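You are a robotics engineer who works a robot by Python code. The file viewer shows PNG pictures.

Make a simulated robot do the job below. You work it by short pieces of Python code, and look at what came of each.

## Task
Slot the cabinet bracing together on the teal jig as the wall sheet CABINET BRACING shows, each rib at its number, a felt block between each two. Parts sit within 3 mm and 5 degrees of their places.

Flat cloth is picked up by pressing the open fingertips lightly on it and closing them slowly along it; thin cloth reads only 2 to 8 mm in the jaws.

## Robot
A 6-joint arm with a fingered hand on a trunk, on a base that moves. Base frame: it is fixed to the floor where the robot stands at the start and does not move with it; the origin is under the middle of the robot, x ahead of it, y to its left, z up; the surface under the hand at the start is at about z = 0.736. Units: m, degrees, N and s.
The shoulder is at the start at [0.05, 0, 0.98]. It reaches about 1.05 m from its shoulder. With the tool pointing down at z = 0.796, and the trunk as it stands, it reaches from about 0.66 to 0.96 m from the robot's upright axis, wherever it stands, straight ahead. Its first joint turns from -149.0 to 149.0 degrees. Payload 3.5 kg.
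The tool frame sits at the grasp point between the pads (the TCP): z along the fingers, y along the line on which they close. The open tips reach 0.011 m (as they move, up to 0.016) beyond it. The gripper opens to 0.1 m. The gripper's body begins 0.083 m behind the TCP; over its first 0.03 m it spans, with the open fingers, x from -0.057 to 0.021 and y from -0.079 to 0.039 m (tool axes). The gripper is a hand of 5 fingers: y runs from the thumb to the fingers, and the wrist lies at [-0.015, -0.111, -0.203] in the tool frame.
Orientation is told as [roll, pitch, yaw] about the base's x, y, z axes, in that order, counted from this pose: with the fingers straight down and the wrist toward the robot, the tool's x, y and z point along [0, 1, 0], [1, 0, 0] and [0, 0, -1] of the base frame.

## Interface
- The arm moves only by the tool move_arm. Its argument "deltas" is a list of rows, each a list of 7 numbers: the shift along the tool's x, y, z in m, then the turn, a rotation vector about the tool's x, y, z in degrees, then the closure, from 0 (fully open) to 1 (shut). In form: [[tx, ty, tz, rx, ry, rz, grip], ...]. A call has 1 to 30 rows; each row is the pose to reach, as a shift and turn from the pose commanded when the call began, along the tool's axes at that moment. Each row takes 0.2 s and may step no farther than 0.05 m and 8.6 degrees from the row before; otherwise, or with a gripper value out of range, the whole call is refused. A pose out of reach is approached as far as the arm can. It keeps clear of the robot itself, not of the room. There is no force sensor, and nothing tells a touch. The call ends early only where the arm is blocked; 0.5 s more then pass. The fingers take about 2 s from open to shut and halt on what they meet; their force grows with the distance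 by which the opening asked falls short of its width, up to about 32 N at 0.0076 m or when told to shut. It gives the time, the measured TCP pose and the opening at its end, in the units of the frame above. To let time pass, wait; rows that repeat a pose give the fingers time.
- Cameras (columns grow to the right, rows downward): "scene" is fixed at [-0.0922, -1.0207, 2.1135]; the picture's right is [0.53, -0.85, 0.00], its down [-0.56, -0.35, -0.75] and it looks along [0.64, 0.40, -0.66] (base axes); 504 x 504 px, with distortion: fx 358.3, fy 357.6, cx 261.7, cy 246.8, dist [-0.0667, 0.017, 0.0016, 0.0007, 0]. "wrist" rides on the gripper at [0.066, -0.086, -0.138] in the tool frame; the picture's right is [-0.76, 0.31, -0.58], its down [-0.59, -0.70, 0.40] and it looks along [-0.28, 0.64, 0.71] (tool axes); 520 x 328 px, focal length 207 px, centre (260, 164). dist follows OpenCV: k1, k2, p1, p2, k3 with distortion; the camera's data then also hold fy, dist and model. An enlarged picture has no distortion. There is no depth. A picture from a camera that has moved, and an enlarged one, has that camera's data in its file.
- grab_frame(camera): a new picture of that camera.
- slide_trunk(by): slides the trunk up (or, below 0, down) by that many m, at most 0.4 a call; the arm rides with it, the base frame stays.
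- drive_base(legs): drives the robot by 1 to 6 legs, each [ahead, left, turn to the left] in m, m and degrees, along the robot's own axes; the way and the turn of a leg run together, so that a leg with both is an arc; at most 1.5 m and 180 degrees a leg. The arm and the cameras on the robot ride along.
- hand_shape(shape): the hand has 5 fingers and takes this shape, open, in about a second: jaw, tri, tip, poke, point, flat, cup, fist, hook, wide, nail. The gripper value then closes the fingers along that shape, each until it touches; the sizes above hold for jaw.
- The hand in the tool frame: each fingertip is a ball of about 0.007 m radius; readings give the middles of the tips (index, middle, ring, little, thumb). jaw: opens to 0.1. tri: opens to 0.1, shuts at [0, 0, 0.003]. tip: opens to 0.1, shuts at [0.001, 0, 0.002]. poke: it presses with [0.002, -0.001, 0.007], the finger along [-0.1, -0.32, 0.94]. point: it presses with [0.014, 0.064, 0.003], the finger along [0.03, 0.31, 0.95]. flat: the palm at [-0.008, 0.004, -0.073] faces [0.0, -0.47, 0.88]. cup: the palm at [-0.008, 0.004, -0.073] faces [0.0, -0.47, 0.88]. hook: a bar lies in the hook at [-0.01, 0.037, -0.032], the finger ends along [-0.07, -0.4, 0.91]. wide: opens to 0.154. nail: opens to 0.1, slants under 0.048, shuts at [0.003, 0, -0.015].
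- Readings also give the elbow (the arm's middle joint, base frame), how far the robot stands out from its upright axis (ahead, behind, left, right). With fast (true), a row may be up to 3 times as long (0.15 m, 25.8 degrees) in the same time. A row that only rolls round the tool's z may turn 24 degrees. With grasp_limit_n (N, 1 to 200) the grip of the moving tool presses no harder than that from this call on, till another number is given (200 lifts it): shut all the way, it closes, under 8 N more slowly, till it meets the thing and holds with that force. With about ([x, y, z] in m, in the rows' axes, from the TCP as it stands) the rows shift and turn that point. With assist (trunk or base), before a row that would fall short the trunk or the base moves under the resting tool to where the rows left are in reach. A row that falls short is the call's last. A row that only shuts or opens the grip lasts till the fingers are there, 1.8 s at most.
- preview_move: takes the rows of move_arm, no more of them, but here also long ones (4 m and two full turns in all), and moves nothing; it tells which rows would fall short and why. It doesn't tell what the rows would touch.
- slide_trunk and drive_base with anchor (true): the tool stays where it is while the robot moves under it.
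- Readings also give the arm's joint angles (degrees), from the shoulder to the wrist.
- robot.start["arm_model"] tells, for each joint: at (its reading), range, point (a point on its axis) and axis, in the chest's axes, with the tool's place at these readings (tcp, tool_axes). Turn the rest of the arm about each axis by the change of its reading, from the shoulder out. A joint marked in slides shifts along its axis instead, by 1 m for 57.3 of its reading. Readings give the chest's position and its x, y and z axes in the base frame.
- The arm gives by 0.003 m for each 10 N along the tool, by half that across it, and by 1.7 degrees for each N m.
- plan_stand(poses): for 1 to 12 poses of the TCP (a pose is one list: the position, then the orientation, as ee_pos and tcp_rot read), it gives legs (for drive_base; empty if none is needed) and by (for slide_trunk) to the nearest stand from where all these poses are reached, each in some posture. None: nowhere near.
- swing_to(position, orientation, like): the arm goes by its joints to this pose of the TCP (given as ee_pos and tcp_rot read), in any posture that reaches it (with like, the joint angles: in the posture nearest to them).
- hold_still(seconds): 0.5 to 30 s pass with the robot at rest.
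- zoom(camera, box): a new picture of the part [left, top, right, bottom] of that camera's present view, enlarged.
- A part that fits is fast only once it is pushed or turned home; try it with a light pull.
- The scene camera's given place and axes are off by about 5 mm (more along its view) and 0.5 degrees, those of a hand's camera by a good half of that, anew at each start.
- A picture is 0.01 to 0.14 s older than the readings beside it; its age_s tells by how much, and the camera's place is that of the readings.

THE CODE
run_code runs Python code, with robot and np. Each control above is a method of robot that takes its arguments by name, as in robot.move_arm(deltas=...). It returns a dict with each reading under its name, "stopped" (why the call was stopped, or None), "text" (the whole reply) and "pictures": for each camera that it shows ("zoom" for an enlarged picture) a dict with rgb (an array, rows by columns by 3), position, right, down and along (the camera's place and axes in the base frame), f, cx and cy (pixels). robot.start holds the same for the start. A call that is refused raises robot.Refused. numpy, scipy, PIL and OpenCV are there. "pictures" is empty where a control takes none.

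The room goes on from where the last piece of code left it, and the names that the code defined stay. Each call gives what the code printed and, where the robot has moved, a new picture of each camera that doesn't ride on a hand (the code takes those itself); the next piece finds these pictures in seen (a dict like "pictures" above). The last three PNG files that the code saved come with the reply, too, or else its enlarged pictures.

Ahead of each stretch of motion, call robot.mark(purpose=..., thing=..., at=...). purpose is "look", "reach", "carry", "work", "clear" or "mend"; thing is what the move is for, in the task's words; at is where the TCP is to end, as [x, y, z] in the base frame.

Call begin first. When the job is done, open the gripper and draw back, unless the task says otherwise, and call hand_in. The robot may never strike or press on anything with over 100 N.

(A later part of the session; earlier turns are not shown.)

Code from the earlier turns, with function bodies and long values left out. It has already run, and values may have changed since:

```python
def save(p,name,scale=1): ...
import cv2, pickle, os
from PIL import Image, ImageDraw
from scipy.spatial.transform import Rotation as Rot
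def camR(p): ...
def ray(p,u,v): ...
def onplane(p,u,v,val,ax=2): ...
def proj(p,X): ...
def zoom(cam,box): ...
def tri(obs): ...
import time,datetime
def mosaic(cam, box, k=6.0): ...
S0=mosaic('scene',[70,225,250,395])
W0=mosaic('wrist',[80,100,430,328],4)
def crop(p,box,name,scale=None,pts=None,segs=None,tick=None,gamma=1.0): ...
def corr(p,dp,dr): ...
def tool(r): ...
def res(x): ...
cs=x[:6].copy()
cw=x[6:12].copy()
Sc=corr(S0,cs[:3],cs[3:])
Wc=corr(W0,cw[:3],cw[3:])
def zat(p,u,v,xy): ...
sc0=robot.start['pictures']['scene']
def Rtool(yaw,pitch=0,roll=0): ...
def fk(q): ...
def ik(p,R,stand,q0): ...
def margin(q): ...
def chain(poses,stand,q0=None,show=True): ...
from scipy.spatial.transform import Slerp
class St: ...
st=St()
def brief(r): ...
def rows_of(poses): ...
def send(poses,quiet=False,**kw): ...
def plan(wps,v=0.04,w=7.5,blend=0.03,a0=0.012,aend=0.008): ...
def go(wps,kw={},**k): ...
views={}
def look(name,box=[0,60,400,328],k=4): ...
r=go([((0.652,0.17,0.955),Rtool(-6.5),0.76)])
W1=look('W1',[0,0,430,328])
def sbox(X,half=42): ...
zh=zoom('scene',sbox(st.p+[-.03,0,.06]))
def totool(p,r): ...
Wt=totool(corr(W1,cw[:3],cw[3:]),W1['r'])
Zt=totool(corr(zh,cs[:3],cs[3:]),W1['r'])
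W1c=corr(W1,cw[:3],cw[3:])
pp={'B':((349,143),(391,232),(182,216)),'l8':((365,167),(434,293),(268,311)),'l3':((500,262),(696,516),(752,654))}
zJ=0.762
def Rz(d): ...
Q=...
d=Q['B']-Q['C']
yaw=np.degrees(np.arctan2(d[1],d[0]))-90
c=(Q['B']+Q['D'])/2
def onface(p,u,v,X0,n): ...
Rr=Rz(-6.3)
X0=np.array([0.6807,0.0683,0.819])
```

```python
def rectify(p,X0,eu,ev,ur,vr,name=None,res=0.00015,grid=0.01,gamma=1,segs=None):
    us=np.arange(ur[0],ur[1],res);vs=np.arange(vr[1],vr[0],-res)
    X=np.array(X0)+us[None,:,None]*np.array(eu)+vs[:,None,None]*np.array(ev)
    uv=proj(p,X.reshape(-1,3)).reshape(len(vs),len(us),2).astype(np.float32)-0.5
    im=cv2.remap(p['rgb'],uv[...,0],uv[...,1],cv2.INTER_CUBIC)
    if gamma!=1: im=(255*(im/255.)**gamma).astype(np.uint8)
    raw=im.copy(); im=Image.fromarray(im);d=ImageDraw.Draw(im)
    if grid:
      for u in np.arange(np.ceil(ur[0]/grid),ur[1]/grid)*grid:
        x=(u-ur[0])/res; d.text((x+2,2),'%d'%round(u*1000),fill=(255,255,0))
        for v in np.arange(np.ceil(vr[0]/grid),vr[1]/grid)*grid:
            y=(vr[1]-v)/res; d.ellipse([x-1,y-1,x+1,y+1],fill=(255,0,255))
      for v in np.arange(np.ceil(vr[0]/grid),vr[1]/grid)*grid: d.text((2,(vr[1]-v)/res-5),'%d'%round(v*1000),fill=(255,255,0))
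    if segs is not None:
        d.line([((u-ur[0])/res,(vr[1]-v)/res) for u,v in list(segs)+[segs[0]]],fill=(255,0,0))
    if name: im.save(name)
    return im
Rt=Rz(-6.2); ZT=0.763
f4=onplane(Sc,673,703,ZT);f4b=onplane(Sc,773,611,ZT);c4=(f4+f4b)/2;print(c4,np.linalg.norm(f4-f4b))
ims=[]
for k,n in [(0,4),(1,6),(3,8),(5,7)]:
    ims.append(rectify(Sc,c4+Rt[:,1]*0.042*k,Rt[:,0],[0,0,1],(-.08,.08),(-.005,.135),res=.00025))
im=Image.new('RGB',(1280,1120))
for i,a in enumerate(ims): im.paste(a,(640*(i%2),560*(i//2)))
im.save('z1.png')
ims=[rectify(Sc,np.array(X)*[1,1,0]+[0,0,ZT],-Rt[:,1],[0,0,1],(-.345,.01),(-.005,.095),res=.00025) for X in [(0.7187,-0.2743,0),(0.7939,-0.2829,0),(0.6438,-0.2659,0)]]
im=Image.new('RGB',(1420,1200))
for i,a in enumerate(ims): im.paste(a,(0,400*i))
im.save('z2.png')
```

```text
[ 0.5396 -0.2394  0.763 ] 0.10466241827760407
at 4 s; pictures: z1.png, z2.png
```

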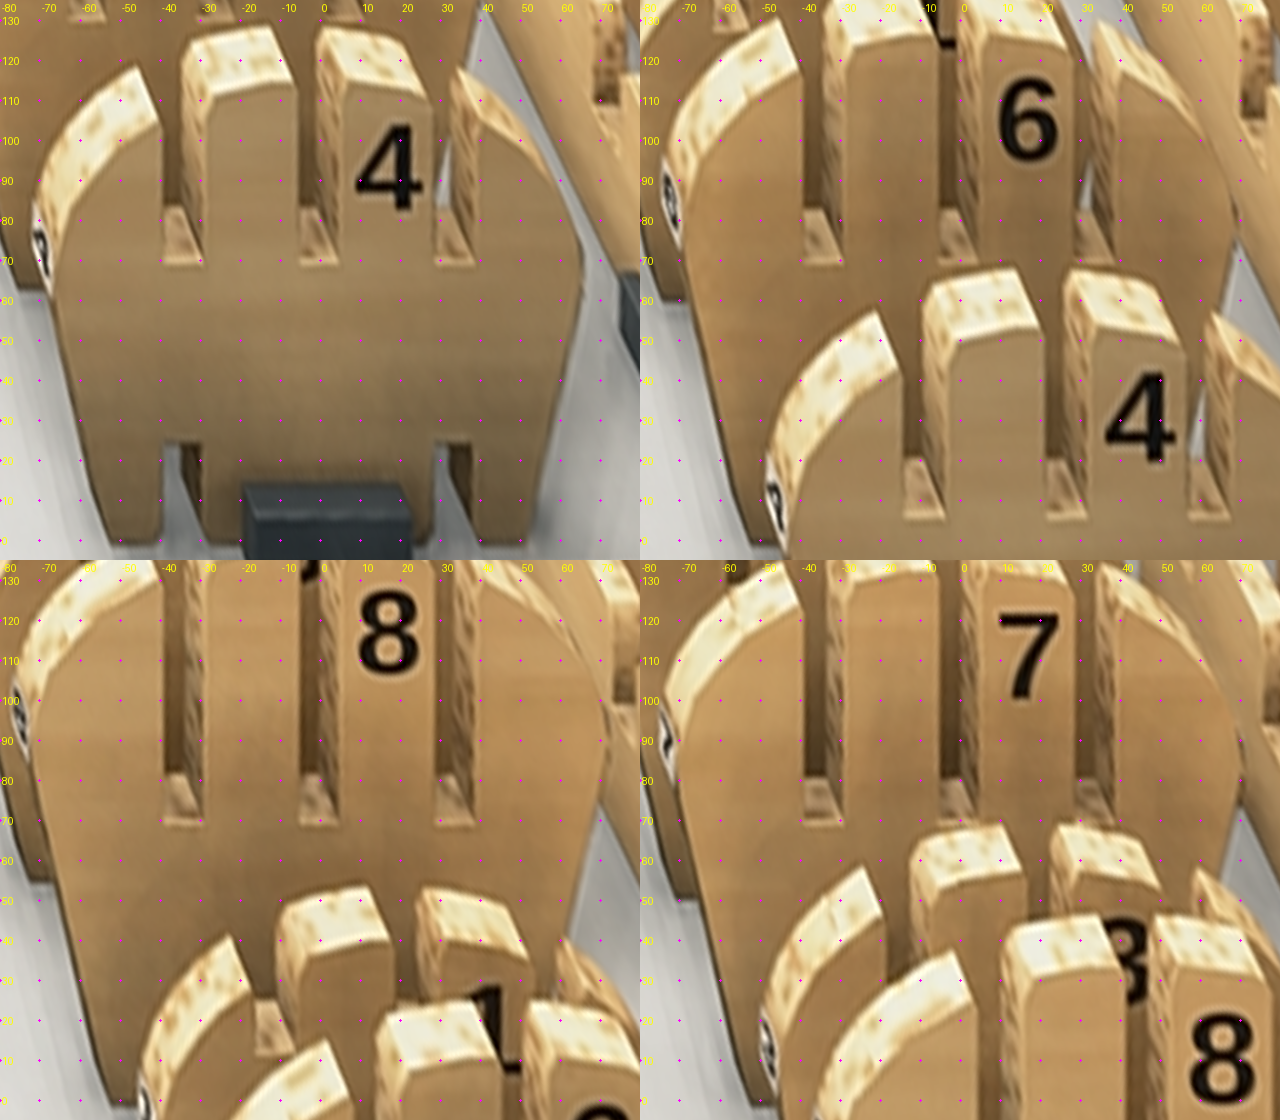

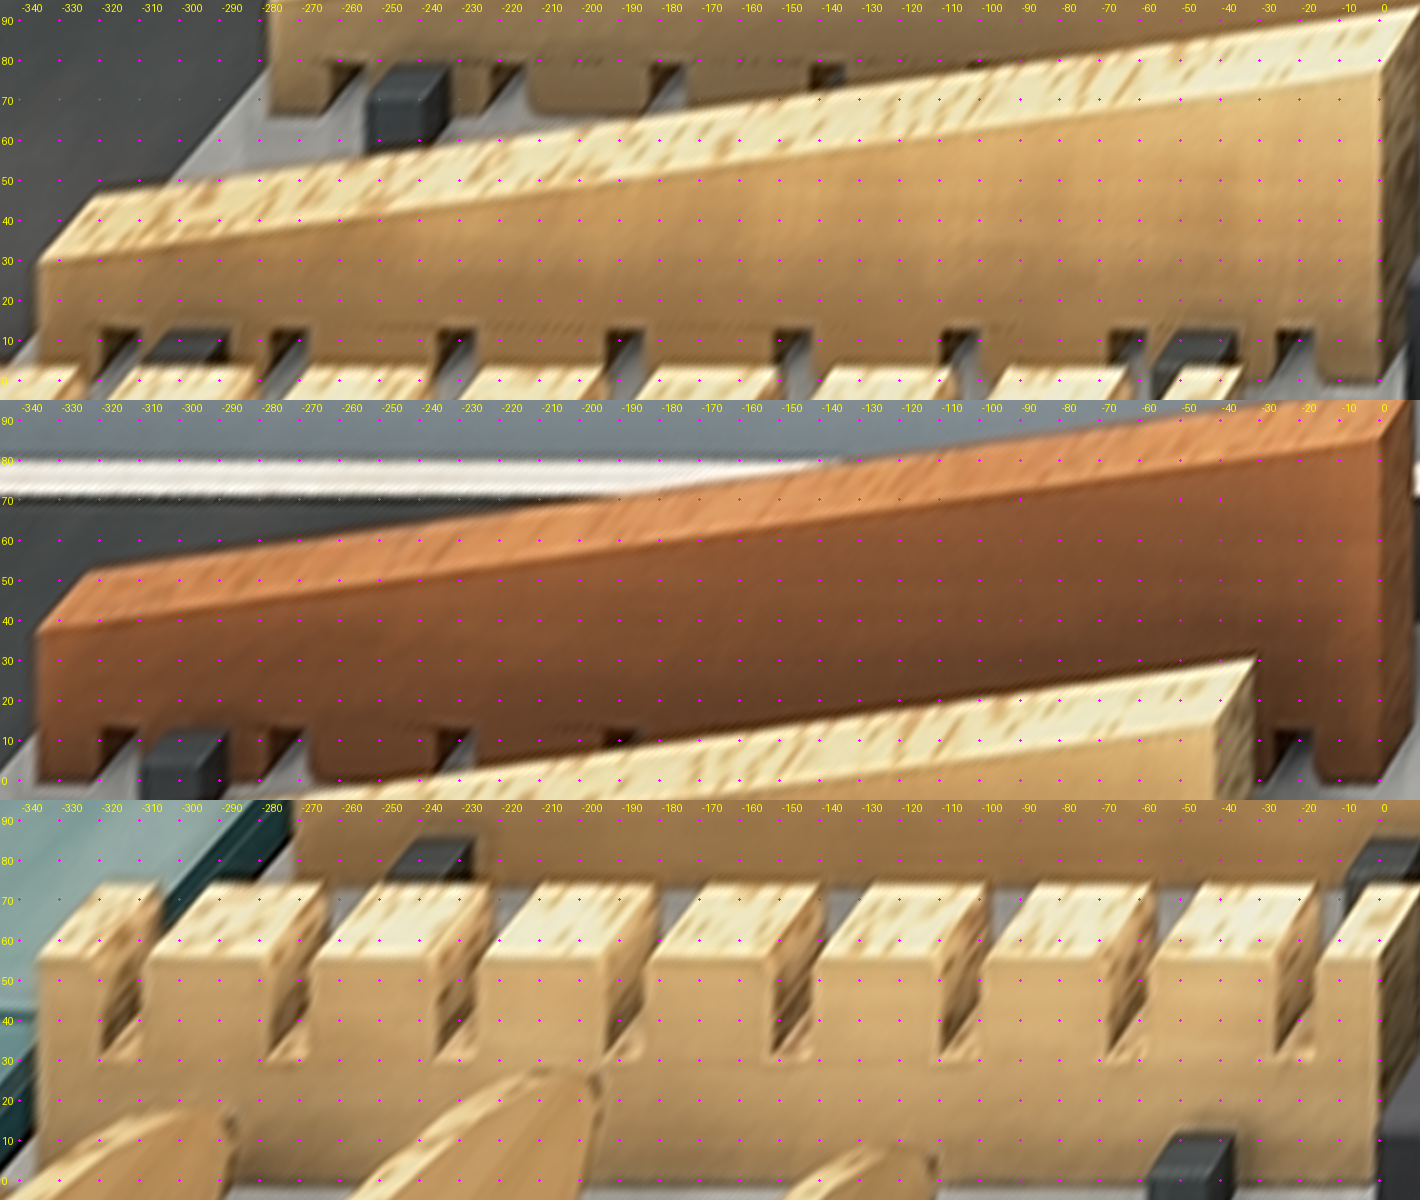

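```python
src = r'''
import numpy as np, cv2
from scipy.spatial.transform import Rotation as Rot
from scipy.optimize import least_squares
from scipy.ndimage import map_coordinates
def Rv(v): return cv2.Rodrigues(np.array(v,float))[0]
def pose_of(P,n):
    R=Rv([0,0,np.radians(P[n+'.yaw'])])@Rv([np.radians(P.get(n+'.rx',0)),np.radians(P.get(n+'.ry',0)),0])
    return np.array([P[n+'.x'],P[n+'.y'],P[n+'.z']])/1000,R
def outline(P,kind):
    # mm; returns points and a weight for the edge that starts at each point
    o=[];p=P['pitch'];L=P['RL']/2;sw=P['SW']/2;cw=P['CW'];ch=P['CH']
    if kind=='rail':
        H=P['RH'];S=P['RS'];o=[(-L,0,1),(L,0,1),(L,H,1)]
        for k in range(7,-1,-1):
            c=(k-3.5)*p;o+=[(c+sw+cw,H,0),(c+sw,H-ch,1),(c+sw,S,1),(c-sw,S,1),(c-sw,H-ch,0),(c-sw-cw,H,1)]
        o+=[(-L,H,1)]
    elif kind in('top','spine'):   # tall at +u
        S=P['ND'];o=[(-L,0,1)];sw=P['NW']/2
        for k in range(8):
            c=(k-3.5)*p;o+=[(c-sw-cw,0,0),(c-sw,ch,1),(c-sw,S,1),(c+sw,S,1),(c+sw,ch,0),(c+sw+cw,0,1)]
        o+=[(L,0,1),(L,P[kind+'H1'],1),(-L,P[kind+'H0'],1)]
    elif kind[:3]=='rib':
        k=int(kind[3]);H=P['H0']+P['dH']*k;W=P['W0']+P['dW']*k;zw=P['Z0']+P['dZ']*k;g=P['GS']/2;F=P['FW'];B=P['BS'];T=P['TS'];sw=P['BW']/2
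        def dome(u): return zw+(H-zw)*np.sqrt(max(1-(u/W)**2,0))
        half=[(g-sw-cw,0,0),(g-sw,ch,1),(g-sw,B,1),(g+sw,B,1),(g+sw,ch,0),(g+sw+cw,0,1),(F,0,1),(W,zw,0)]
        for u in (.97*W,.9*W,.78*W): half.append((u,dome(u),0))
        half+=[(g+sw+cw,dome(g+sw+cw),0),(g+sw,dome(g+sw+cw)-ch,1),(g+sw,T,1),(g-sw,T,1),(g-sw,dome(g-sw-cw)-ch,0),(g-sw-cw,dome(g-sw-cw),.4),(sw+cw,dome(sw+cw),0),(sw,dome(sw+cw)-ch,1),(sw,T,1)]
        n=len(half);o=list(half)+[(-half[i][0],half[i][1],half[i-1][2] if i>0 else 1) for i in range(n-1,-1,-1)]
    elif kind=='block':
        a=P['BL']/2;h=P['BH'];o=[(-a,0,1),(a,0,1),(a,h,1),(-a,h,1)]
    return np.array(o,float)
def frame_uv(kind):
    return (np.array([1.,0,0]),np.array([0,1.,0])) if kind[:3] in('rib','blo') else (np.array([0,1.,0]),np.array([1.,0,0]))
def thick(P,kind): return P['BT'] if kind=='block' else P['T']
def local_edges(P,kind):
    if kind=='jig':
        E=[];w=P['JW']/2;l=P['JL']/2
        def rect(x0,x1,y0,y1,z,ws):
            c=[(x0,y0,z),(x1,y0,z),(x1,y1,z),(x0,y1,z)]
            for i in range(4): E.append((*c[i],*c[(i+1)%4],ws[i]))
        rect(-w,w,-l,l,0,[.6]*4)
        for s in(-1,1): rect(s*P['GS']/2-P['GW']/2,s*P['GS']/2+P['GW']/2,-P['GL']/2,P['GL']/2,0,[.6]*4)
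        for k in range(8):
            c=(k-3.5)*P['pitch'];rect(P['LX0'],P['LX1'],c-P['LW']/2,c+P['LW']/2,P['LZ'],[1,1,1,1])
        E=np.array(E);return E[:,:3]/1000,E[:,3:6]/1000,E[:,6]
    o=outline(P,kind);eu,ev=frame_uv(kind);t=thick(P,kind)/2
    V=o[:,:1]*eu+o[:,1:2]*np.array([0,0,1.]);V2=np.roll(V,-1,0)
    sharp=o[:,2]*np.roll(o[:,2],1)
    A=np.r_[V-t*ev,V+t*ev,V-t*ev];B=np.r_[V2-t*ev,V2+t*ev,V+t*ev]
    return A/1000,B/1000,np.r_[o[:,2],o[:,2],sharp*.7]
def cam_of(P,v):
    R=np.array([v['right'],v['down'],v['along']],float);U,S,Vt=np.linalg.svd(R);R=U@Vt;c=np.array(v['position'],float)
    pre='cs' if v['cam']=='scene' else 'cw'
    for q in (pre,'v'+v['name']):
        dp=np.array([P.get(q+'.%d'%i,0) for i in range(3)])/1000;dr=np.radians([P.get(q+'.%d'%i,0) for i in range(3,6)])
        c=c+R.T@dp;R=Rv(dr).T@R
    return c,R
def pj(v,cam,X):
    c=(X-cam[0])@cam[1].T;z=np.maximum(c[:,2],1e-3)
    return np.c_[v['cx']+v['f']*c[:,0]/z,v['cy']+v['f']*c[:,1]/z]
def hidden(P,objs,o,X):
    hid=np.zeros(len(X),bool)
    for n,kind in objs:
        p,R=pose_of(P,n);ol=(o-p)@R*1000;Xl=(X-p)@R*1000;D=ol-Xl;ln=np.linalg.norm(D,axis=1);D=D/ln[:,None]
        if kind=='jig':
            hid|=(Xl[:,2]<-.5)&(np.abs(Xl[:,0])<P['JW']/2)&(np.abs(Xl[:,1])<P['JL']/2)&(Xl[:,2]>-20);continue
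        ou=outline(P,kind)[:,:2];eu,ev=frame_uv(kind);t=thick(P,kind)/2-.05
        lo=ou.min(0)-1;m=np.zeros(tuple((np.ceil((ou.max(0)+1-lo)*5)).astype(int)[::-1]),np.uint8)
        cv2.fillPoly(m,[np.round((ou-lo)*5*16-8).astype(np.int32)],1,shift=4);m=cv2.erode(m,np.ones((3,3),np.uint8))
        v0=Xl@ev;dv=D@ev;dv=np.where(np.abs(dv)<1e-6,1e-6,dv);a=(-t-v0)/dv;b=(t-v0)/dv
        t0=np.maximum(np.minimum(a,b),.4);t1=np.minimum(np.maximum(a,b),np.minimum(ln,t0+150));ok=np.where((t1>t0)&~hid)[0]
        if not len(ok): continue
        tt=t0[ok,None]+(t1-t0)[ok,None]*np.linspace(0,1,14)[None]
        u=((Xl[ok]@eu)[:,None]+tt*(D[ok]@eu)[:,None]-lo[0])*5;z=(Xl[ok,2][:,None]+tt*D[ok,2][:,None]-lo[1])*5
        ins=(u>=0)&(z>=0)&(u<m.shape[1])&(z<m.shape[0]);h=np.zeros(u.shape,bool);h[ins]=m[z[ins].astype(int),u[ins].astype(int)]>0
        hid[ok]|=h.any(1)
    return hid
def handmask(v):
    if 'mask' in v: return v['mask']
    H,W=v['rgb'].shape[:2];m=np.zeros((H,W),np.uint8)
    if v['cam']=='wrist':
        def cv(pts): return np.round((np.array(pts,float)-[1040,656])/827.6*v['f']+[v['cx'],v['cy']]).astype(np.int32)
        cv2.fillPoly(m,[cv([(1225,560),(1250,460),(1320,420),(1420,430),(1600,495),(2100,640),(2100,1330),(1730,1310),(1590,1190),(1480,1060),(1415,930),(1210,1040),(1130,1030),(1080,900),(1120,790),(1190,700),(1270,640)])],1)
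        C=np.array([.0645,-.0865,-.1365]);Rc=np.array([[-.7575,.3097,-.5746],[-.5889,-.7041,.3968],[-.2817,.639,.7158]])
        T=np.array(v['r']['fingertips']);caps=[]
        for i in range(2):
            pip=np.array([T[i,0]*1.1,(0.021+.009*i)+T[i,1]*.5,-.035]);caps+=[(T[i],pip,.0105),(pip,np.array([T[i,0]*1.2,.012,-.075]),.0125)]
        ip=np.array([0,-.018+T[4,1]*.8,-.018]);mcp=np.array([0,-.034+T[4,1]*.45,-.048]);caps+=[(T[4],ip,.011),(ip,mcp,.0135),(mcp,np.array([0,-.05,-.07]),.016)]
        for a,b,r in caps:
            for s in np.linspace(0,1,12):
                c=Rc@(a+(b-a)*s-C);cv2.circle(m,(int(v['cx']+v['f']*c[0]/c[2]),int(v['cy']+v['f']*c[1]/c[2])),int(v['f']*r/c[2]*1.08),1,-1)
    m[cv2.dilate((v['rgb'].max(2)==0).astype(np.uint8),np.ones((7,7),np.uint8))>0]=1
    v['mask']=m;return m
def samples(P,v,objs,occ,step=8):
    cam=cam_of(P,v);out=[];H,W=v['rgb'].shape[:2];m=handmask(v)
    for n,kind in objs:
        A,B,w=local_edges(P,kind);p,R=pose_of(P,n);A=A@R.T+p;B=B@R.T+p
        a=pj(v,cam,A);b=pj(v,cam,B);ln=np.minimum(np.linalg.norm(b-a,axis=1),2500);ei=[];ss=[]
        for i in np.where((w>0)&(ln>7))[0]:
            k=max(1,int((ln[i]-6)/step));k=min(k,int(6+k**.75));ei+=[i]*k;ss+=list((3+(np.arange(k)+.5)/k*(ln[i]-6))/ln[i])
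        if not ei: continue
        ei=np.array(ei);ss=np.array(ss);X=A[ei]+(B-A)[ei]*ss[:,None];u=pj(v,cam,X)
        ok=(u[:,0]>6)&(u[:,1]>6)&(u[:,0]<W-6)&(u[:,1]<H-6)&(((X-cam[0])@cam[1][2])>.03)
        ok[ok]&=m[u[ok,1].astype(int),u[ok,0].astype(int)]==0
        ok[ok]&=~hidden(P,occ,cam[0],X[ok])
        d=pj(v,cam,X+(B-A)[ei]*1e-3)-u;d/=np.linalg.norm(d,axis=1)[:,None]+1e-12
        out.append(dict(n=n,kind=kind,ei=ei[ok],s=ss[ok],u=u[ok],d=d[ok],w=w[ei[ok]]))
    return out
def detect(v,S,rad,thr=5):
    if 'lin' not in v: v['lin']=cv2.GaussianBlur(v['rgb'].astype(np.float32),(0,0),.7)
    for s in S:
        if not len(s['u']): s['q']=s['u'];s['ok']=np.zeros(0,bool);continue
        nrm=np.c_[-s['d'][:,1],s['d'][:,0]];ts=np.arange(-rad-1,rad+1.01,.5);al=np.arange(-2,2.1,1)
        G=s['u'][:,None,None,:]+ts[None,:,None,None]*nrm[:,None,None,:]+al[None,None,:,None]*s['d'][:,None,None,:]-.5
        g=G.reshape(len(nrm),-1,2).astype(np.float32)
        I=cv2.remap(v['lin'],g[...,0],g[...,1],cv2.INTER_LINEAR,borderMode=cv2.BORDER_REPLICATE).reshape(len(nrm),len(ts),len(al),3).mean(2)
        gr=np.linalg.norm(I[:,2:]-I[:,:-2],axis=2);tt=ts[1:-1]
        pk=np.zeros(gr.shape,bool);pk[:,1:-1]=(gr[:,1:-1]>=gr[:,:-2])&(gr[:,1:-1]>gr[:,2:])
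        sc=np.sqrt(gr)*pk*np.exp(-.5*(tt/(rad*.7))**2);j=np.clip(sc.argmax(1),1,len(tt)-2);i=np.arange(len(j))
        a,b,c=gr[i,j-1],gr[i,j],gr[i,j+1];off=np.clip(.5*(a-c)/np.minimum(a-2*b+c,-1e-6),-1,1)*.5
        s['q']=s['u']+(tt[j]+off)[:,None]*nrm;s['ok']=(b>thr)&(sc.max(1)>0)
    return S
def fit(P,jobs,free,priors={},rads=(8,5,3,2),extra=None,verbose=True,sig=.5):
    """jobs: (view,objs,occluders); free: names; priors: name->(mean,sigma)"""
    P=dict(P);free=list(dict.fromkeys(free))
    for k in free: P.setdefault(k,0.)
    for rad in rads:
        D=[(v,detect(v,samples(P,v,o,oc),rad*(v['f']/828 if v['cam']=='wrist' else .6)+.5)) for v,o,oc in jobs]
        def edge_res(Q,split=False):
            r=[];LE={};PO={};lab=[]
            for v,S in D:
                cam=cam_of(Q,v)
                for s in S:
                    ok=s['ok']
                    if not ok.any(): continue
                    if s['kind'] not in LE: LE[s['kind']]=local_edges(Q,s['kind'])
                    if s['n'] not in PO: PO[s['n']]=pose_of(Q,s['n'])
                    A,B,w=LE[s['kind']];p,R=PO[s['n']];e=s['ei'][ok];X=(A[e]+(B-A)[e]*s['s'][ok,None])@R.T+p
                    dd=pj(v,cam,X)-s['q'][ok];d=s['d'][ok]
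                    r.append((dd[:,1]*d[:,0]-dd[:,0]*d[:,1])*s['w'][ok]/sig);lab.append((v['name'],s['n'],len(ok)))
            return (r,lab) if split else np.concatenate(r)
        pk=[k for k in priors if k in free]
        def allres(x):
            Q=dict(P);Q.update(zip(free,x));pr=[(Q[k]-priors[k][0])/priors[k][1] for k in pk]
            return edge_res(Q),np.r_[pr,extra(Q) if extra else []]
        x=np.array([P[k] for k in free],float);c=max(rad/2.5,1.)
        re,rp=allres(x);J=np.zeros((len(re)+len(rp),len(x)))
        for i in range(len(x)):
            y=x.copy();y[i]+=1e-3;a,b=allres(y);J[:,i]=(np.r_[a,b]-np.r_[re,rp])/1e-3
        dx=np.zeros(len(x));r0=np.r_[re,rp];ne=len(re)
        for it in range(25):
            rr=r0+J@dx;w=np.ones(len(rr));w[:ne]=1/(1+(rr[:ne]/c)**2)/4
            Hs=J.T@(J*w[:,None])+np.eye(len(x))*1e-3;dx=-np.linalg.solve(Hs,J.T@(w*r0))
        P.update(zip(free,x+dx))
    sd=dict(zip(free,np.sqrt(np.diag(np.linalg.inv(Hs)))))
    if verbose:
        r,lab=edge_res(P,True)
        print('; '.join('%s/%s %d/%d med %.2f in %.0f%%'%(l[0],l[1],len(a),l[2],np.median(np.abs(a))*sig,100*np.mean(np.abs(a)*sig<1)) for a,l in zip(r,lab)))
    return P,sd
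'''
open('edgefit.py','w').write(src); exec(src)
def overlay(P,v,objs,occ,name,box=None,scale=None,gamma=1):
    S=samples(P,v,objs,occ,step=3); segs=[]
    for s in S:
        for u,d in zip(s['u'],s['d']): segs.append((u-d*1.2,u+d*1.2))
    if box is None:
        U=np.concatenate([s['u'] for s in S]); box=[max(U[:,0].min()-30,0),max(U[:,1].min()-30,0),min(U[:,0].max()+30,v['rgb'].shape[1]),min(U[:,1].max()+30,v['rgb'].shape[0])]
    crop(v,box,name,scale=scale,segs=segs,tick=0,gamma=gamma)
S0['name']='S0';W0['name']='W0';W1['name']='W1';views['S0']=S0
P=dict(pitch=42,RL=336,SW=10,CW=1.8,CH=4,RH=56,RS=30.5,ND=13,NW=10,topH0=31,topH1=78,spineH0=38,spineH1=86,H0=92,dH=6,W0=61.5,dW=1.25,Z0=46,dZ=5.2,GS=68,FW=53,BS=25,TS=70,BW=10,BL=53,BH=50,BT=30,T=8.3,JW=188,JL=378,GW=9.3,GL=337,LX0=73.5,LX1=92.5,LW=21,LZ=0.2)
for i in range(3): P['cs.%d'%i]=cs[i]*1000;P['cs.%d'%(i+3)]=np.degrees(cs[i+3]);P['cw.%d'%i]=cw[i]*1000;P['cw.%d'%(i+3)]=np.degrees(cw[i+3])
def setpose(P,n,p,yaw,rx=0,ry=0): P.update({n+'.x':p[0]*1000,n+'.y':p[1]*1000,n+'.z':p[2]*1000,n+'.yaw':yaw,n+'.rx':rx,n+'.ry':ry})
setpose(P,'jig',(0.688,0.2885,0.764),-7.45)
for n,X,yaw in [('r1',(0.6438,-0.2659),-6.3),('r2',(0.6811,-0.2704),-6.3),('tA',(0.7187,-0.2743),173.7),('tB',(0.7565,-0.2786),173.7),('sp',(0.7939,-0.2829),173.7)]:
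    setpose(P,n,np.r_[X,.763]+Rz(-6.3)@[.0042,.168,0],yaw)
order=[4,6,1,8,3,7,5,2]
for i,k in enumerate(order): setpose(P,'rib%d'%k,c4+Rt@[-.001,.0042+.042*i,0],-6.2)
KIND={'jig':'jig','r1':'rail','r2':'rail','tA':'top','tB':'top','sp':'spine',**{'rib%d'%k:'rib%d'%k for k in range(1,9)}}
def O(*ns): return [(n,KIND[n]) for n in ns]
ALL=O(*KIND)
overlay(P,S0,ALL,ALL,'z1.png');overlay(P,W1,ALL,ALL,'z2.png');overlay(P,W0,ALL,ALL,'z3.png')
```

```text
at 4 s; pictures: z1.png, z2.png, z3.png
```

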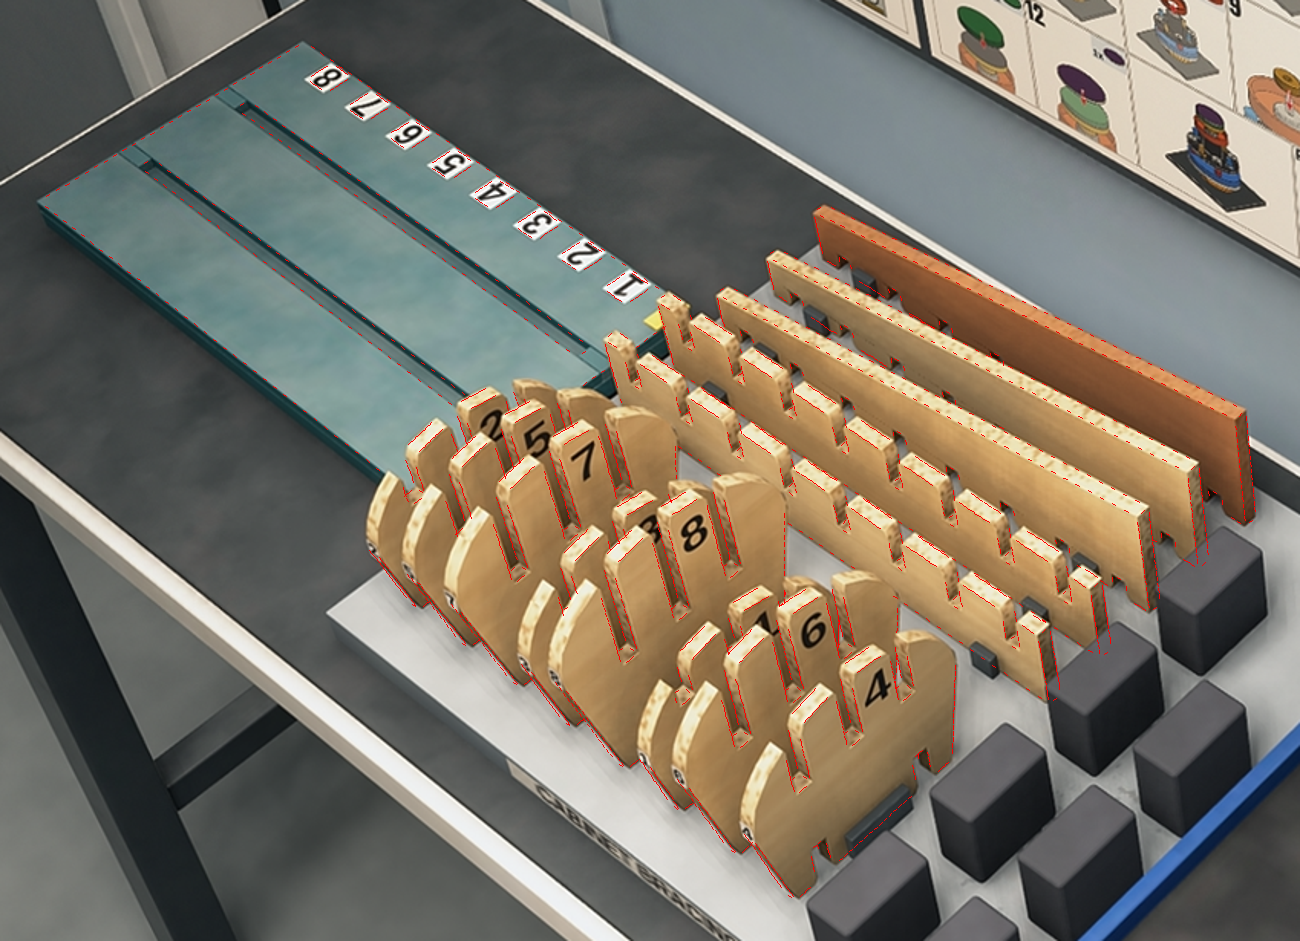

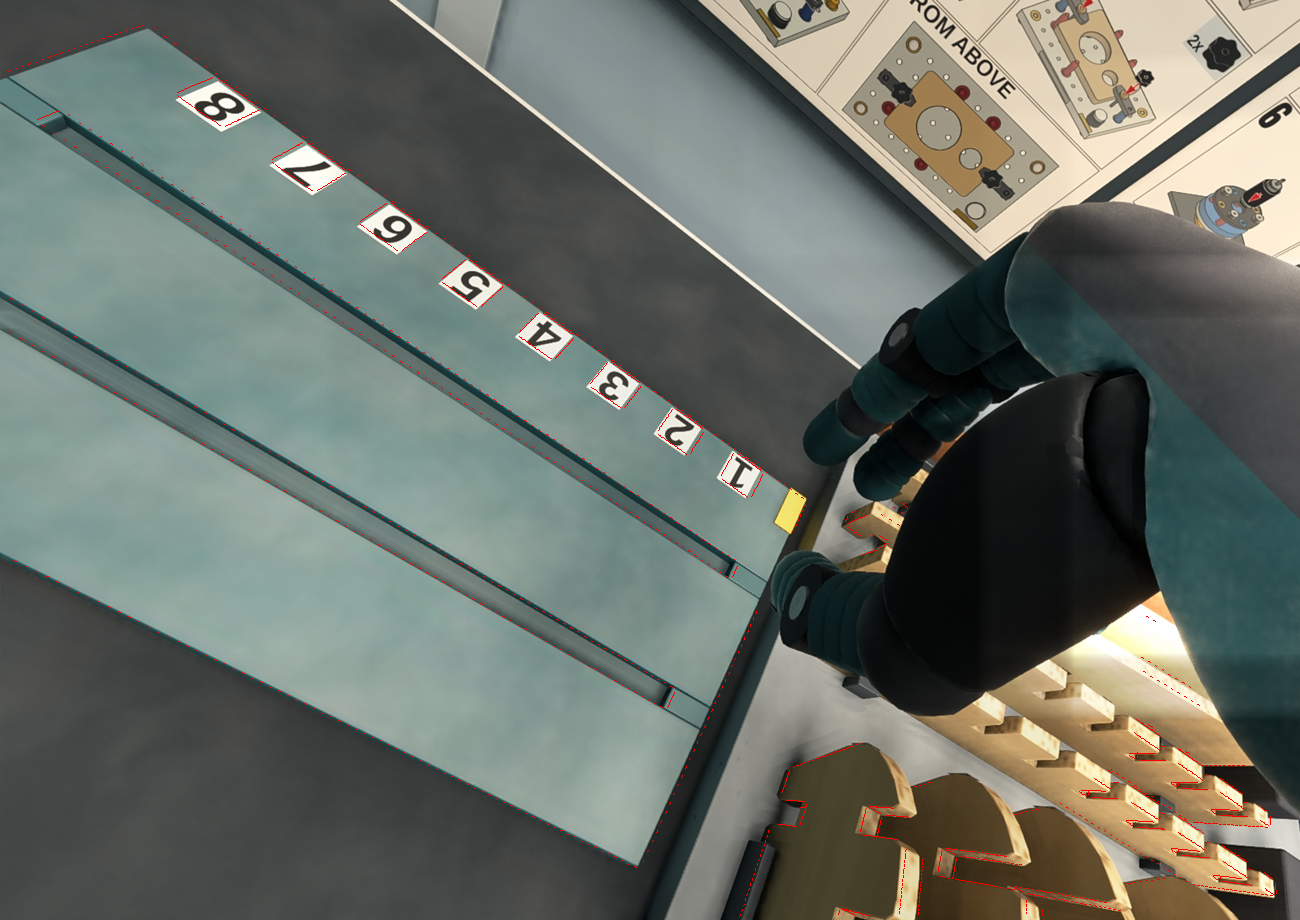

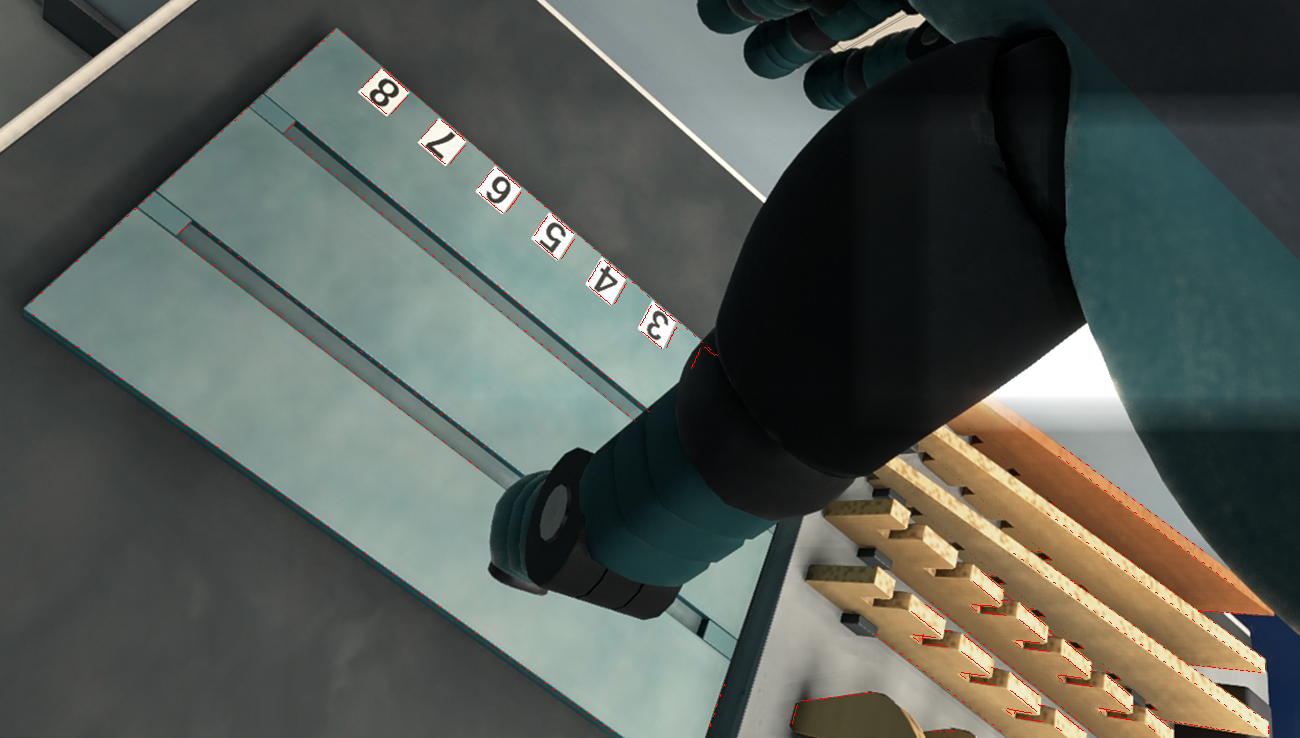

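```python
b0=onplane(Sc,714,768,.763)+Rt@[.0262,.0148,0]
for i in range(7):
    setpose(P,'b%d'%i,b0+Rt@[.08*(i%4),-.06*(i//4),0],-6.2); KIND['b%d'%i]='block'
ALL=O(*KIND)
def pz(n,dof='x y z yaw'): return [n+'.'+d for d in dof.split()]
def six(n): return [n+'.%d'%i for i in range(6)]
def camprior(vs,ps=.7,rs=.12):
    pr={}
    for i in range(6):
        pr['cs.%d'%i]=(0,[5,5,10,.45,.45,.45][i]);pr['cw.%d'%i]=(0,[2.5,2.5,2.5,.25,.25,.25][i])
        for v in vs: pr['v%s.%d'%(v,i)]=(0,ps if i<3 else rs)
    return pr
DIMS='RL SW RH RS ND NW topH0 topH1 spineH0 spineH1 H0 dH W0 dW Z0 dZ GS FW BS TS BW BL BH BT T JW JL GW GL LX0 LX1 LW pitch'.split()
trayparts=[n for n in KIND if n!='jig']
free=six('cs')+six('cw')+six('vW0')+six('vW1')+DIMS+pz('jig')+sum([pz(n) for n in trayparts],[])
pr=camprior(['W0','W1']);pr.update({k:(P[k],2) for k in DIMS});pr['pitch']=(42,.5)
def extra(Q): return [(Q[n+'.z']-Q['r1.z'])/.05 for n in trayparts]+[(Q[n+'.yaw']%180-Q['r1.yaw']%180)/.3 for n in trayparts]
t=time.time()
P,sd=fit(P,[(v,ALL,ALL) for v in (S0,W0,W1)],free,pr,extra=extra,rads=(7,4,3,2),verbose=False);print(time.time()-t)
def show(P,sd,ks): print(', '.join('%s %.2f(%.2f)'%(k,P[k],sd.get(k,0)) for k in ks))
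show(P,sd,DIMS)
for n in('cs','cw','vW0','vW1'): show(P,sd,six(n))
for n in KIND: show(P,sd,pz(n))
overlay(P,S0,ALL,ALL,'z1.png',box=[380,230,1000,830]);overlay(P,W1,ALL,ALL,'z2.png',box=[700,650,1650,1312])
```

```text
8.623294830322266
RL 335.76(0.77), SW 9.51(0.27), RH 57.26(0.24), RS 31.57(0.32), ND 13.79(0.38), NW 9.85(0.41), topH0 30.42(0.41), topH1 78.27(0.37), spineH0 38.39(0.67), spineH1 86.35(0.55), H0 93.83(0.56), dH 6.08(0.17), W0 61.86(0.51), dW 1.22(0.34), Z0 45.89(1.90), dZ 4.84(1.42), GS 67.81(0.16), FW 51.90(0.20), BS 25.42(0.46), TS 71.37(0.31), BW 9.81(0.08), BL 51.94(0.23), BH 52.37(0.24), BT 29.00(0.19), T 9.25(0.07), JW 188.71(0.42), JL 378.91(0.82), GW 10.75(0.08), GL 336.84(0.80), LX0 74.56(0.19), LX1 93.38(0.22), LW 20.24(0.10), pitch 41.96(0.09)
cs.0 -3.97(3.51), cs.1 -3.09(3.04), cs.2 -2.27(4.44), cs.3 0.24(0.07), cs.4 0.13(0.12), cs.5 0.22(0.11)
cw.0 0.39(2.25), cw.1 0.81(2.18), cw.2 0.81(2.25), cw.3 0.14(0.12), cw.4 -0.41(0.11), cw.5 0.03(0.13)
vW0.0 -0.06(0.57), vW0.1 0.24(0.59), vW0.2 0.26(0.56), vW0.3 -0.03(0.09), vW0.4 -0.09(0.09), vW0.5 0.01(0.08)
vW1.0 0.09(0.56), vW1.1 -0.18(0.59), vW1.2 -0.20(0.55), vW1.3 0.06(0.09), vW1.4 -0.01(0.09), vW1.5 -0.00(0.08)
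jig.x 689.32(2.33), jig.y 290.42(2.35), jig.z 764.75(2.41), jig.yaw -7.20(0.15)
r1.x 667.46(2.29), r1.y -97.95(2.38), r1.z 762.78(2.40), r1.yaw -6.22(0.15)
r2.x 705.25(2.31), r2.y -102.10(2.42), r2.z 762.77(2.40), r2.yaw -6.19(0.15)
tA.x 742.91(2.33), tA.y -106.47(2.46), tA.z 762.78(2.40), tA.yaw 173.81(0.15)
tB.x 780.67(2.36), tB.y -110.54(2.52), tB.z 762.78(2.40), tB.yaw 173.85(0.16)
sp.x 818.34(2.39), sp.y -114.75(2.58), sp.z 762.78(2.40), sp.yaw 173.80(0.16)
rib1.x 549.39(2.30), rib1.y -150.30(2.34), rib1.z 762.78(2.40), rib1.yaw -6.20(0.31)
rib2.x 571.83(2.21), rib2.y 57.95(2.24), rib2.z 762.78(2.40), rib2.yaw -6.24(0.26)
rib3.x 558.34(2.26), rib3.y -66.98(2.32), rib3.z 762.78(2.40), rib3.yaw -6.25(0.32)
rib4.x 540.13(2.36), rib4.y -233.88(2.37), rib4.z 762.78(2.40), rib4.yaw -6.30(0.27)
rib5.x 567.30(2.21), rib5.y 16.34(2.25), rib5.z 762.78(2.40), rib5.yaw -6.31(0.28)
rib6.x 544.64(2.32), rib6.y -192.04(2.34), rib6.z 762.78(2.40), rib6.yaw -6.24(0.28)
rib7.x 562.77(2.22), rib7.y -25.31(2.26), rib7.z 762.78(2.40), rib7.yaw -6.32(0.27)
rib8.x 553.69(2.26), rib8.y -108.69(2.29), rib8.z 762.78(2.40), rib8.yaw -6.29(0.27)
b0.x 489.81(2.41), b0.y -283.96(2.38), b0.z 762.78(2.40), b0.yaw -6.21(0.31)
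b1.x 569.15(2.43), b1.y -292.66(2.43), b1.z 762.78(2.40), b1.yaw -6.23(0.31)
b2.x 648.32(2.44), b2.y -301.48(2.50), b2.z 762.79(2.40), b2.yaw -6.22(0.31)
b3.x 727.67(2.48), b3.y -310.41(2.60), b3.z 762.78(2.40), b3.yaw -6.14(0.31)
b4.x 483.50(2.48), b4.y -343.30(2.43), b4.z 762.78(2.40), b4.yaw -6.22(0.32)
b5.x 563.45(2.50), b5.y -351.60(2.49), b5.z 762.78(2.40), b5.yaw -6.20(0.32)
b6.x 642.09(2.51), b6.y -361.03(2.56), b6.z 762.78(2.40), b6.yaw -6.16(0.32)
at 4 s; pictures: z1.png, z2.png
```

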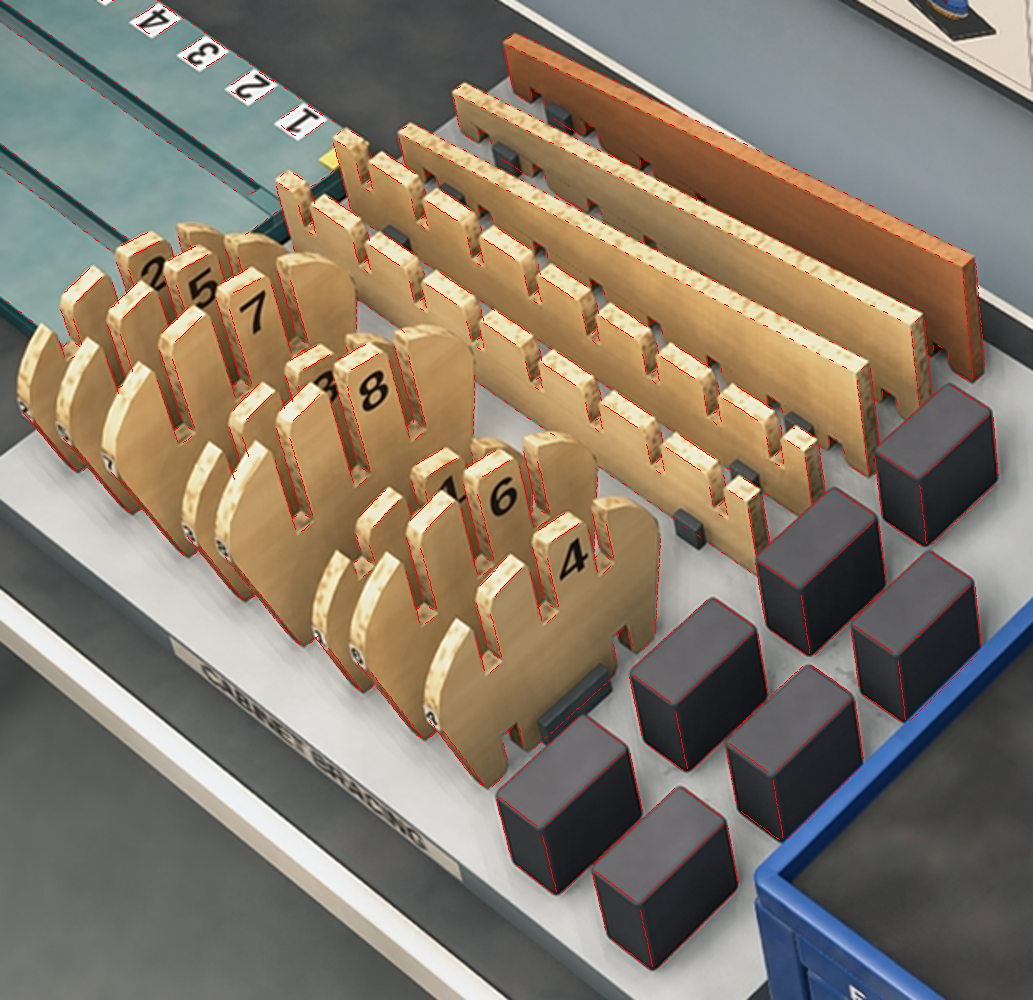

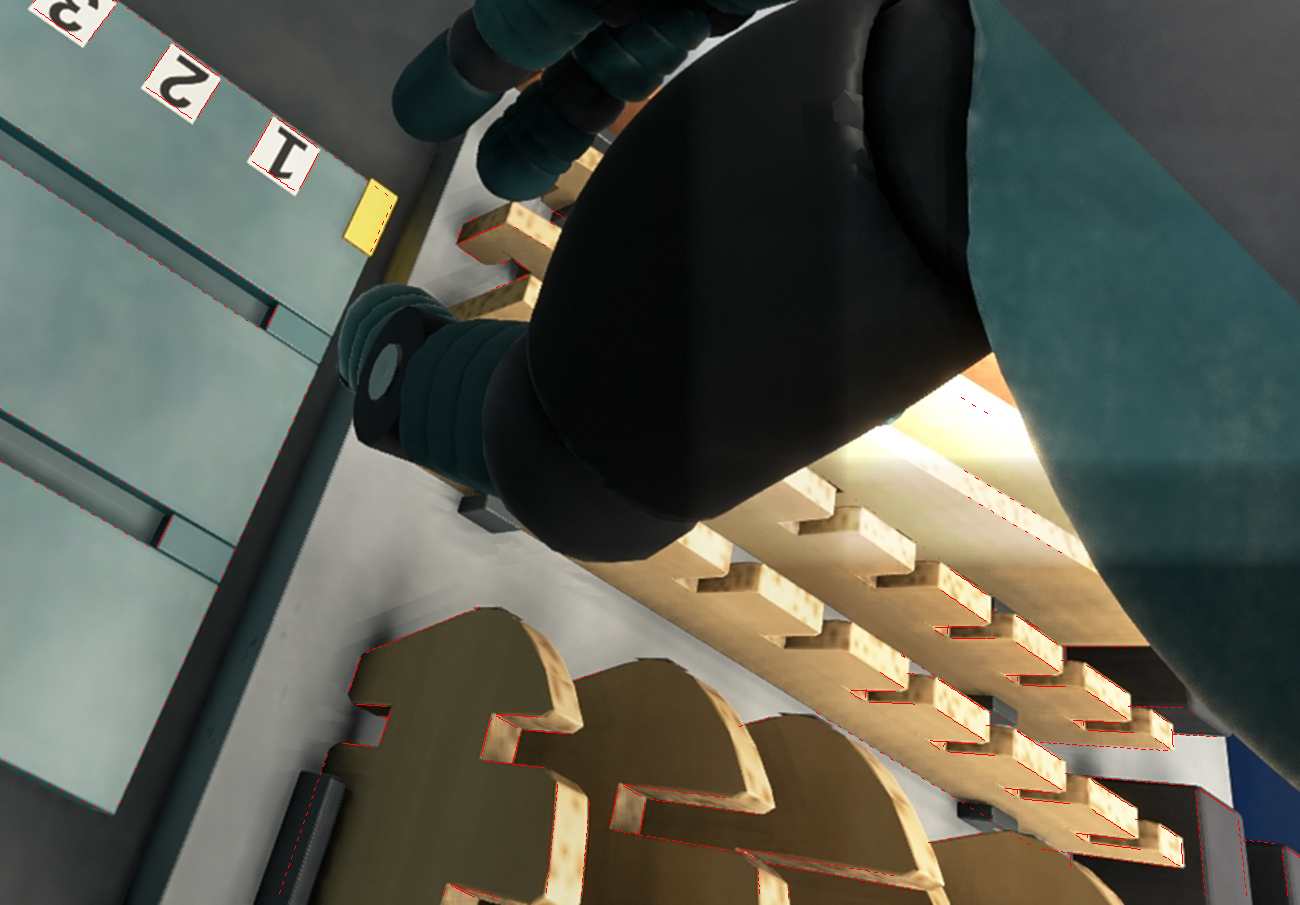

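```python
def handcaps(o,shape='tri'):
    e=o-.024
    T=np.array([0,-(o/2+.008),.003]);IP=np.array([0,-.034-e*.33,-.018]);M=np.array([0,-.044-e*.13,-.048]);C=np.array([-.003,-.052,-.09])
    caps=[('thumb',T,IP,.008,.0095),('thumb1',IP,M,.0095,.0125),('thenar',M,C,.0125,.016)]
    xi=.0086 if shape=='tri' else .002
    I=np.array([xi,o/2+.007,.004]);IPp=np.array([.010,.030+e*.3,-.035]);IM=np.array([.012,.012,-.075])
    caps+=[('index',I,IPp,.007,.009),('index1',IPp,IM,.009,.010)]
    if shape=='tri':
        Mi=np.array([-.0086,o/2+.007,.0044]);MP=np.array([-.010,.041+e*.25,-.036])
    else:
        Mi=np.array([-.011,-.017,-.036]);MP=np.array([-.010,.030,-.036])
    caps+=[('middle',Mi,MP,.007,.009),('middle1',MP,np.array([-.010,.022,-.08]),.009,.010)]
    caps+=[('ring',np.array([-.024,-.017,-.040]),np.array([-.029,.026,-.039]),.007,.0085),('little',np.array([-.033,-.017,-.048]),np.array([-.044,.013,-.045]),.0065,.008)]
    for x in(-.045,-.025,-.005,.010): caps.append(('palm',np.array([x,.012,-.080]),np.array([x*.8,-.07,-.127]),.012,.012))
    caps.append(('wrist',np.array([-.015,-.07,-.15]),np.array([-.015,-.111,-.203]),.045,.06))
    caps.append(('camera',np.array([.066,-.086,-.138]),np.array([.03,-.086,-.15]),.02,.02))
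    return caps
def sdist(P,n,X):
    kind=KIND[n];p,R=pose_of(P,n);L=(X-p)@R*1000
    if kind=='jig':
        q=np.abs(L-[0,0,-10])-[P['JW']/2,P['JL']/2,10];return np.linalg.norm(np.maximum(q,0),axis=1)+np.minimum(q.max(1),0)
    o=outline(P,kind)[:,:2];eu,ev=frame_uv(kind);q=np.c_[L@eu,L[:,2]];a=o[None];b=np.roll(o,-1,0)[None];ab=b-a;aq=q[:,None]-a
    t=np.clip((aq*ab).sum(2)/((ab*ab).sum(2)+1e-12),0,1);d=np.linalg.norm(aq-t[...,None]*ab,axis=2).min(1)
    cr=((a[...,1]>q[:,None,1])!=(b[...,1]>q[:,None,1]))&(q[:,None,0]<a[...,0]+(q[:,None,1]-a[...,1])*ab[...,0]/np.where(ab[...,1]==0,1e-9,ab[...,1]))
    d=np.where(cr.sum(1)%2==1,-d,d);dv=np.abs(L@ev)-thick(P,kind)/2
    return np.hypot(np.maximum(d,0),np.maximum(dv,0))+np.minimum(np.maximum(d,dv),0)
def clearance(poses,names,shape='tri',top=5,P_=None):
    Q=P if P_ is None else P_;best={}
    for p,R,g in poses:
        caps=handcaps(.1*(1-g),shape);s=np.linspace(0,1,9)
        X=np.concatenate([a+(b-a)*s[:,None] for _,a,b,_,_ in caps])@R.T+p;rr=np.concatenate([r0+(r1-r0)*s for *_,r0,r1 in caps])*1000
        for n in names:
            if np.linalg.norm(pose_of(Q,n)[0]-p)>.4: continue
            d=sdist(Q,n,X)-rr
            for j,c in enumerate(caps):
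                m=d[j*9:j*9+9].min()
                if m<best.get((n,c[0]),1e9): best[(n,c[0])]=m
    print('clear mm:',[(k[0],k[1],round(float(v),1)) for k,v in sorted(best.items(),key=lambda kv:kv[1])[:top]])
def at(n,loc,P_=None):
    p,R=pose_of(P if P_ is None else P_,n);return p+R@np.array(loc)/1000
g1=at('r1',[0,2,P['RH']-6]);R1=Rtool(P['r1.yaw']);print(g1)
clearance([(g1,R1,.81)],list(KIND),top=8)
path=plan([(g1+[0.004,0.03,0.115],R1,.8),(g1+[0,0,0.085],R1,.81),(g1+[0,0,.03],R1,.81)])
clearance(path,list(KIND),top=6);print(len(path))
c_,R_=cam_of(P,W1);Pt,Rt_=tool(W1['r']);print(pj(W1,(c_,R_),Pt+np.array(W1['r']['fingertips'])@Rt_.T))
```

```text
[ 0.6677 -0.096   0.814 ]
clear mm: [('r2', 'middle', 1.7), ('r1', 'thumb', 4.9), ('r1', 'middle', 4.9), ('r1', 'index', 4.9), ('r2', 'index', 5.5), ('rib8', 'thenar', 5.7), ('rib3', 'thumb1', 7.7), ('rib8', 'thumb1', 8.0)]
clear mm: [('rib8', 'thumb1', 12.0), ('rib8', 'thenar', 13.0), ('rib8', 'thumb', 13.3), ('r1', 'middle', 15.9), ('r1', 'index', 16.3), ('r1', 'thumb', 16.6)]
11
[[1015.1926  722.9758]
 [1072.4143  766.2222]
 [1242.2914  903.9068]
 [1316.7244  922.0044]
 [ 982.502   896.166 ]]
at 4 s; pictures: none, as the robot has not moved
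```

```python
robot.mark(purpose='reach',thing='first bottom rail',at=g1.round(4).tolist())
r=send(path); print(r['fingertips'])
def look(name,box=[0,60,400,328],k=4):
    m=mosaic('wrist',box,k); m['name']=name; m['r']={k_:v for k_,v in st.r.items() if k_!='pictures'}; m['cmd']=(st.p.copy(),st.R.copy()); views[name]=m; return m
def slook(name,X,half=42):
    m=mosaic('scene',sbox(X,half)); m['name']=name; m['r']={k_:v for k_,v in st.r.items() if k_!='pictures'}; views[name]=m; return m
W2=look('W2',[0,20,430,328])
overlay(P,W2,ALL,ALL,'z1.png',box=[0,0,1720,1232],scale=1)
```

```text
t 6.3 pos [0.6691, -0.0968, 0.8448] rot [0.1, -0.3, -6.3] w 0.0195 q [11.3, 97.4, 0.0, 2.3, 3.6, -60.4, -5.7] chest [-0.0001, 0.0007, 0.9794] stopped None
   meas-cmd mm [ 1.4 -0.8  0.8] deg [ 0.07 -0.31 -0.08]
[[0.0087, 0.0171, 0.0038], [-0.0087, 0.0172, 0.0041], [-0.0239, -0.0162, -0.0405], [-0.033, -0.017, -0.0492], [-0.0008, -0.0183, 0.0026]]
at 6 s; pictures: scene, z1.png
```

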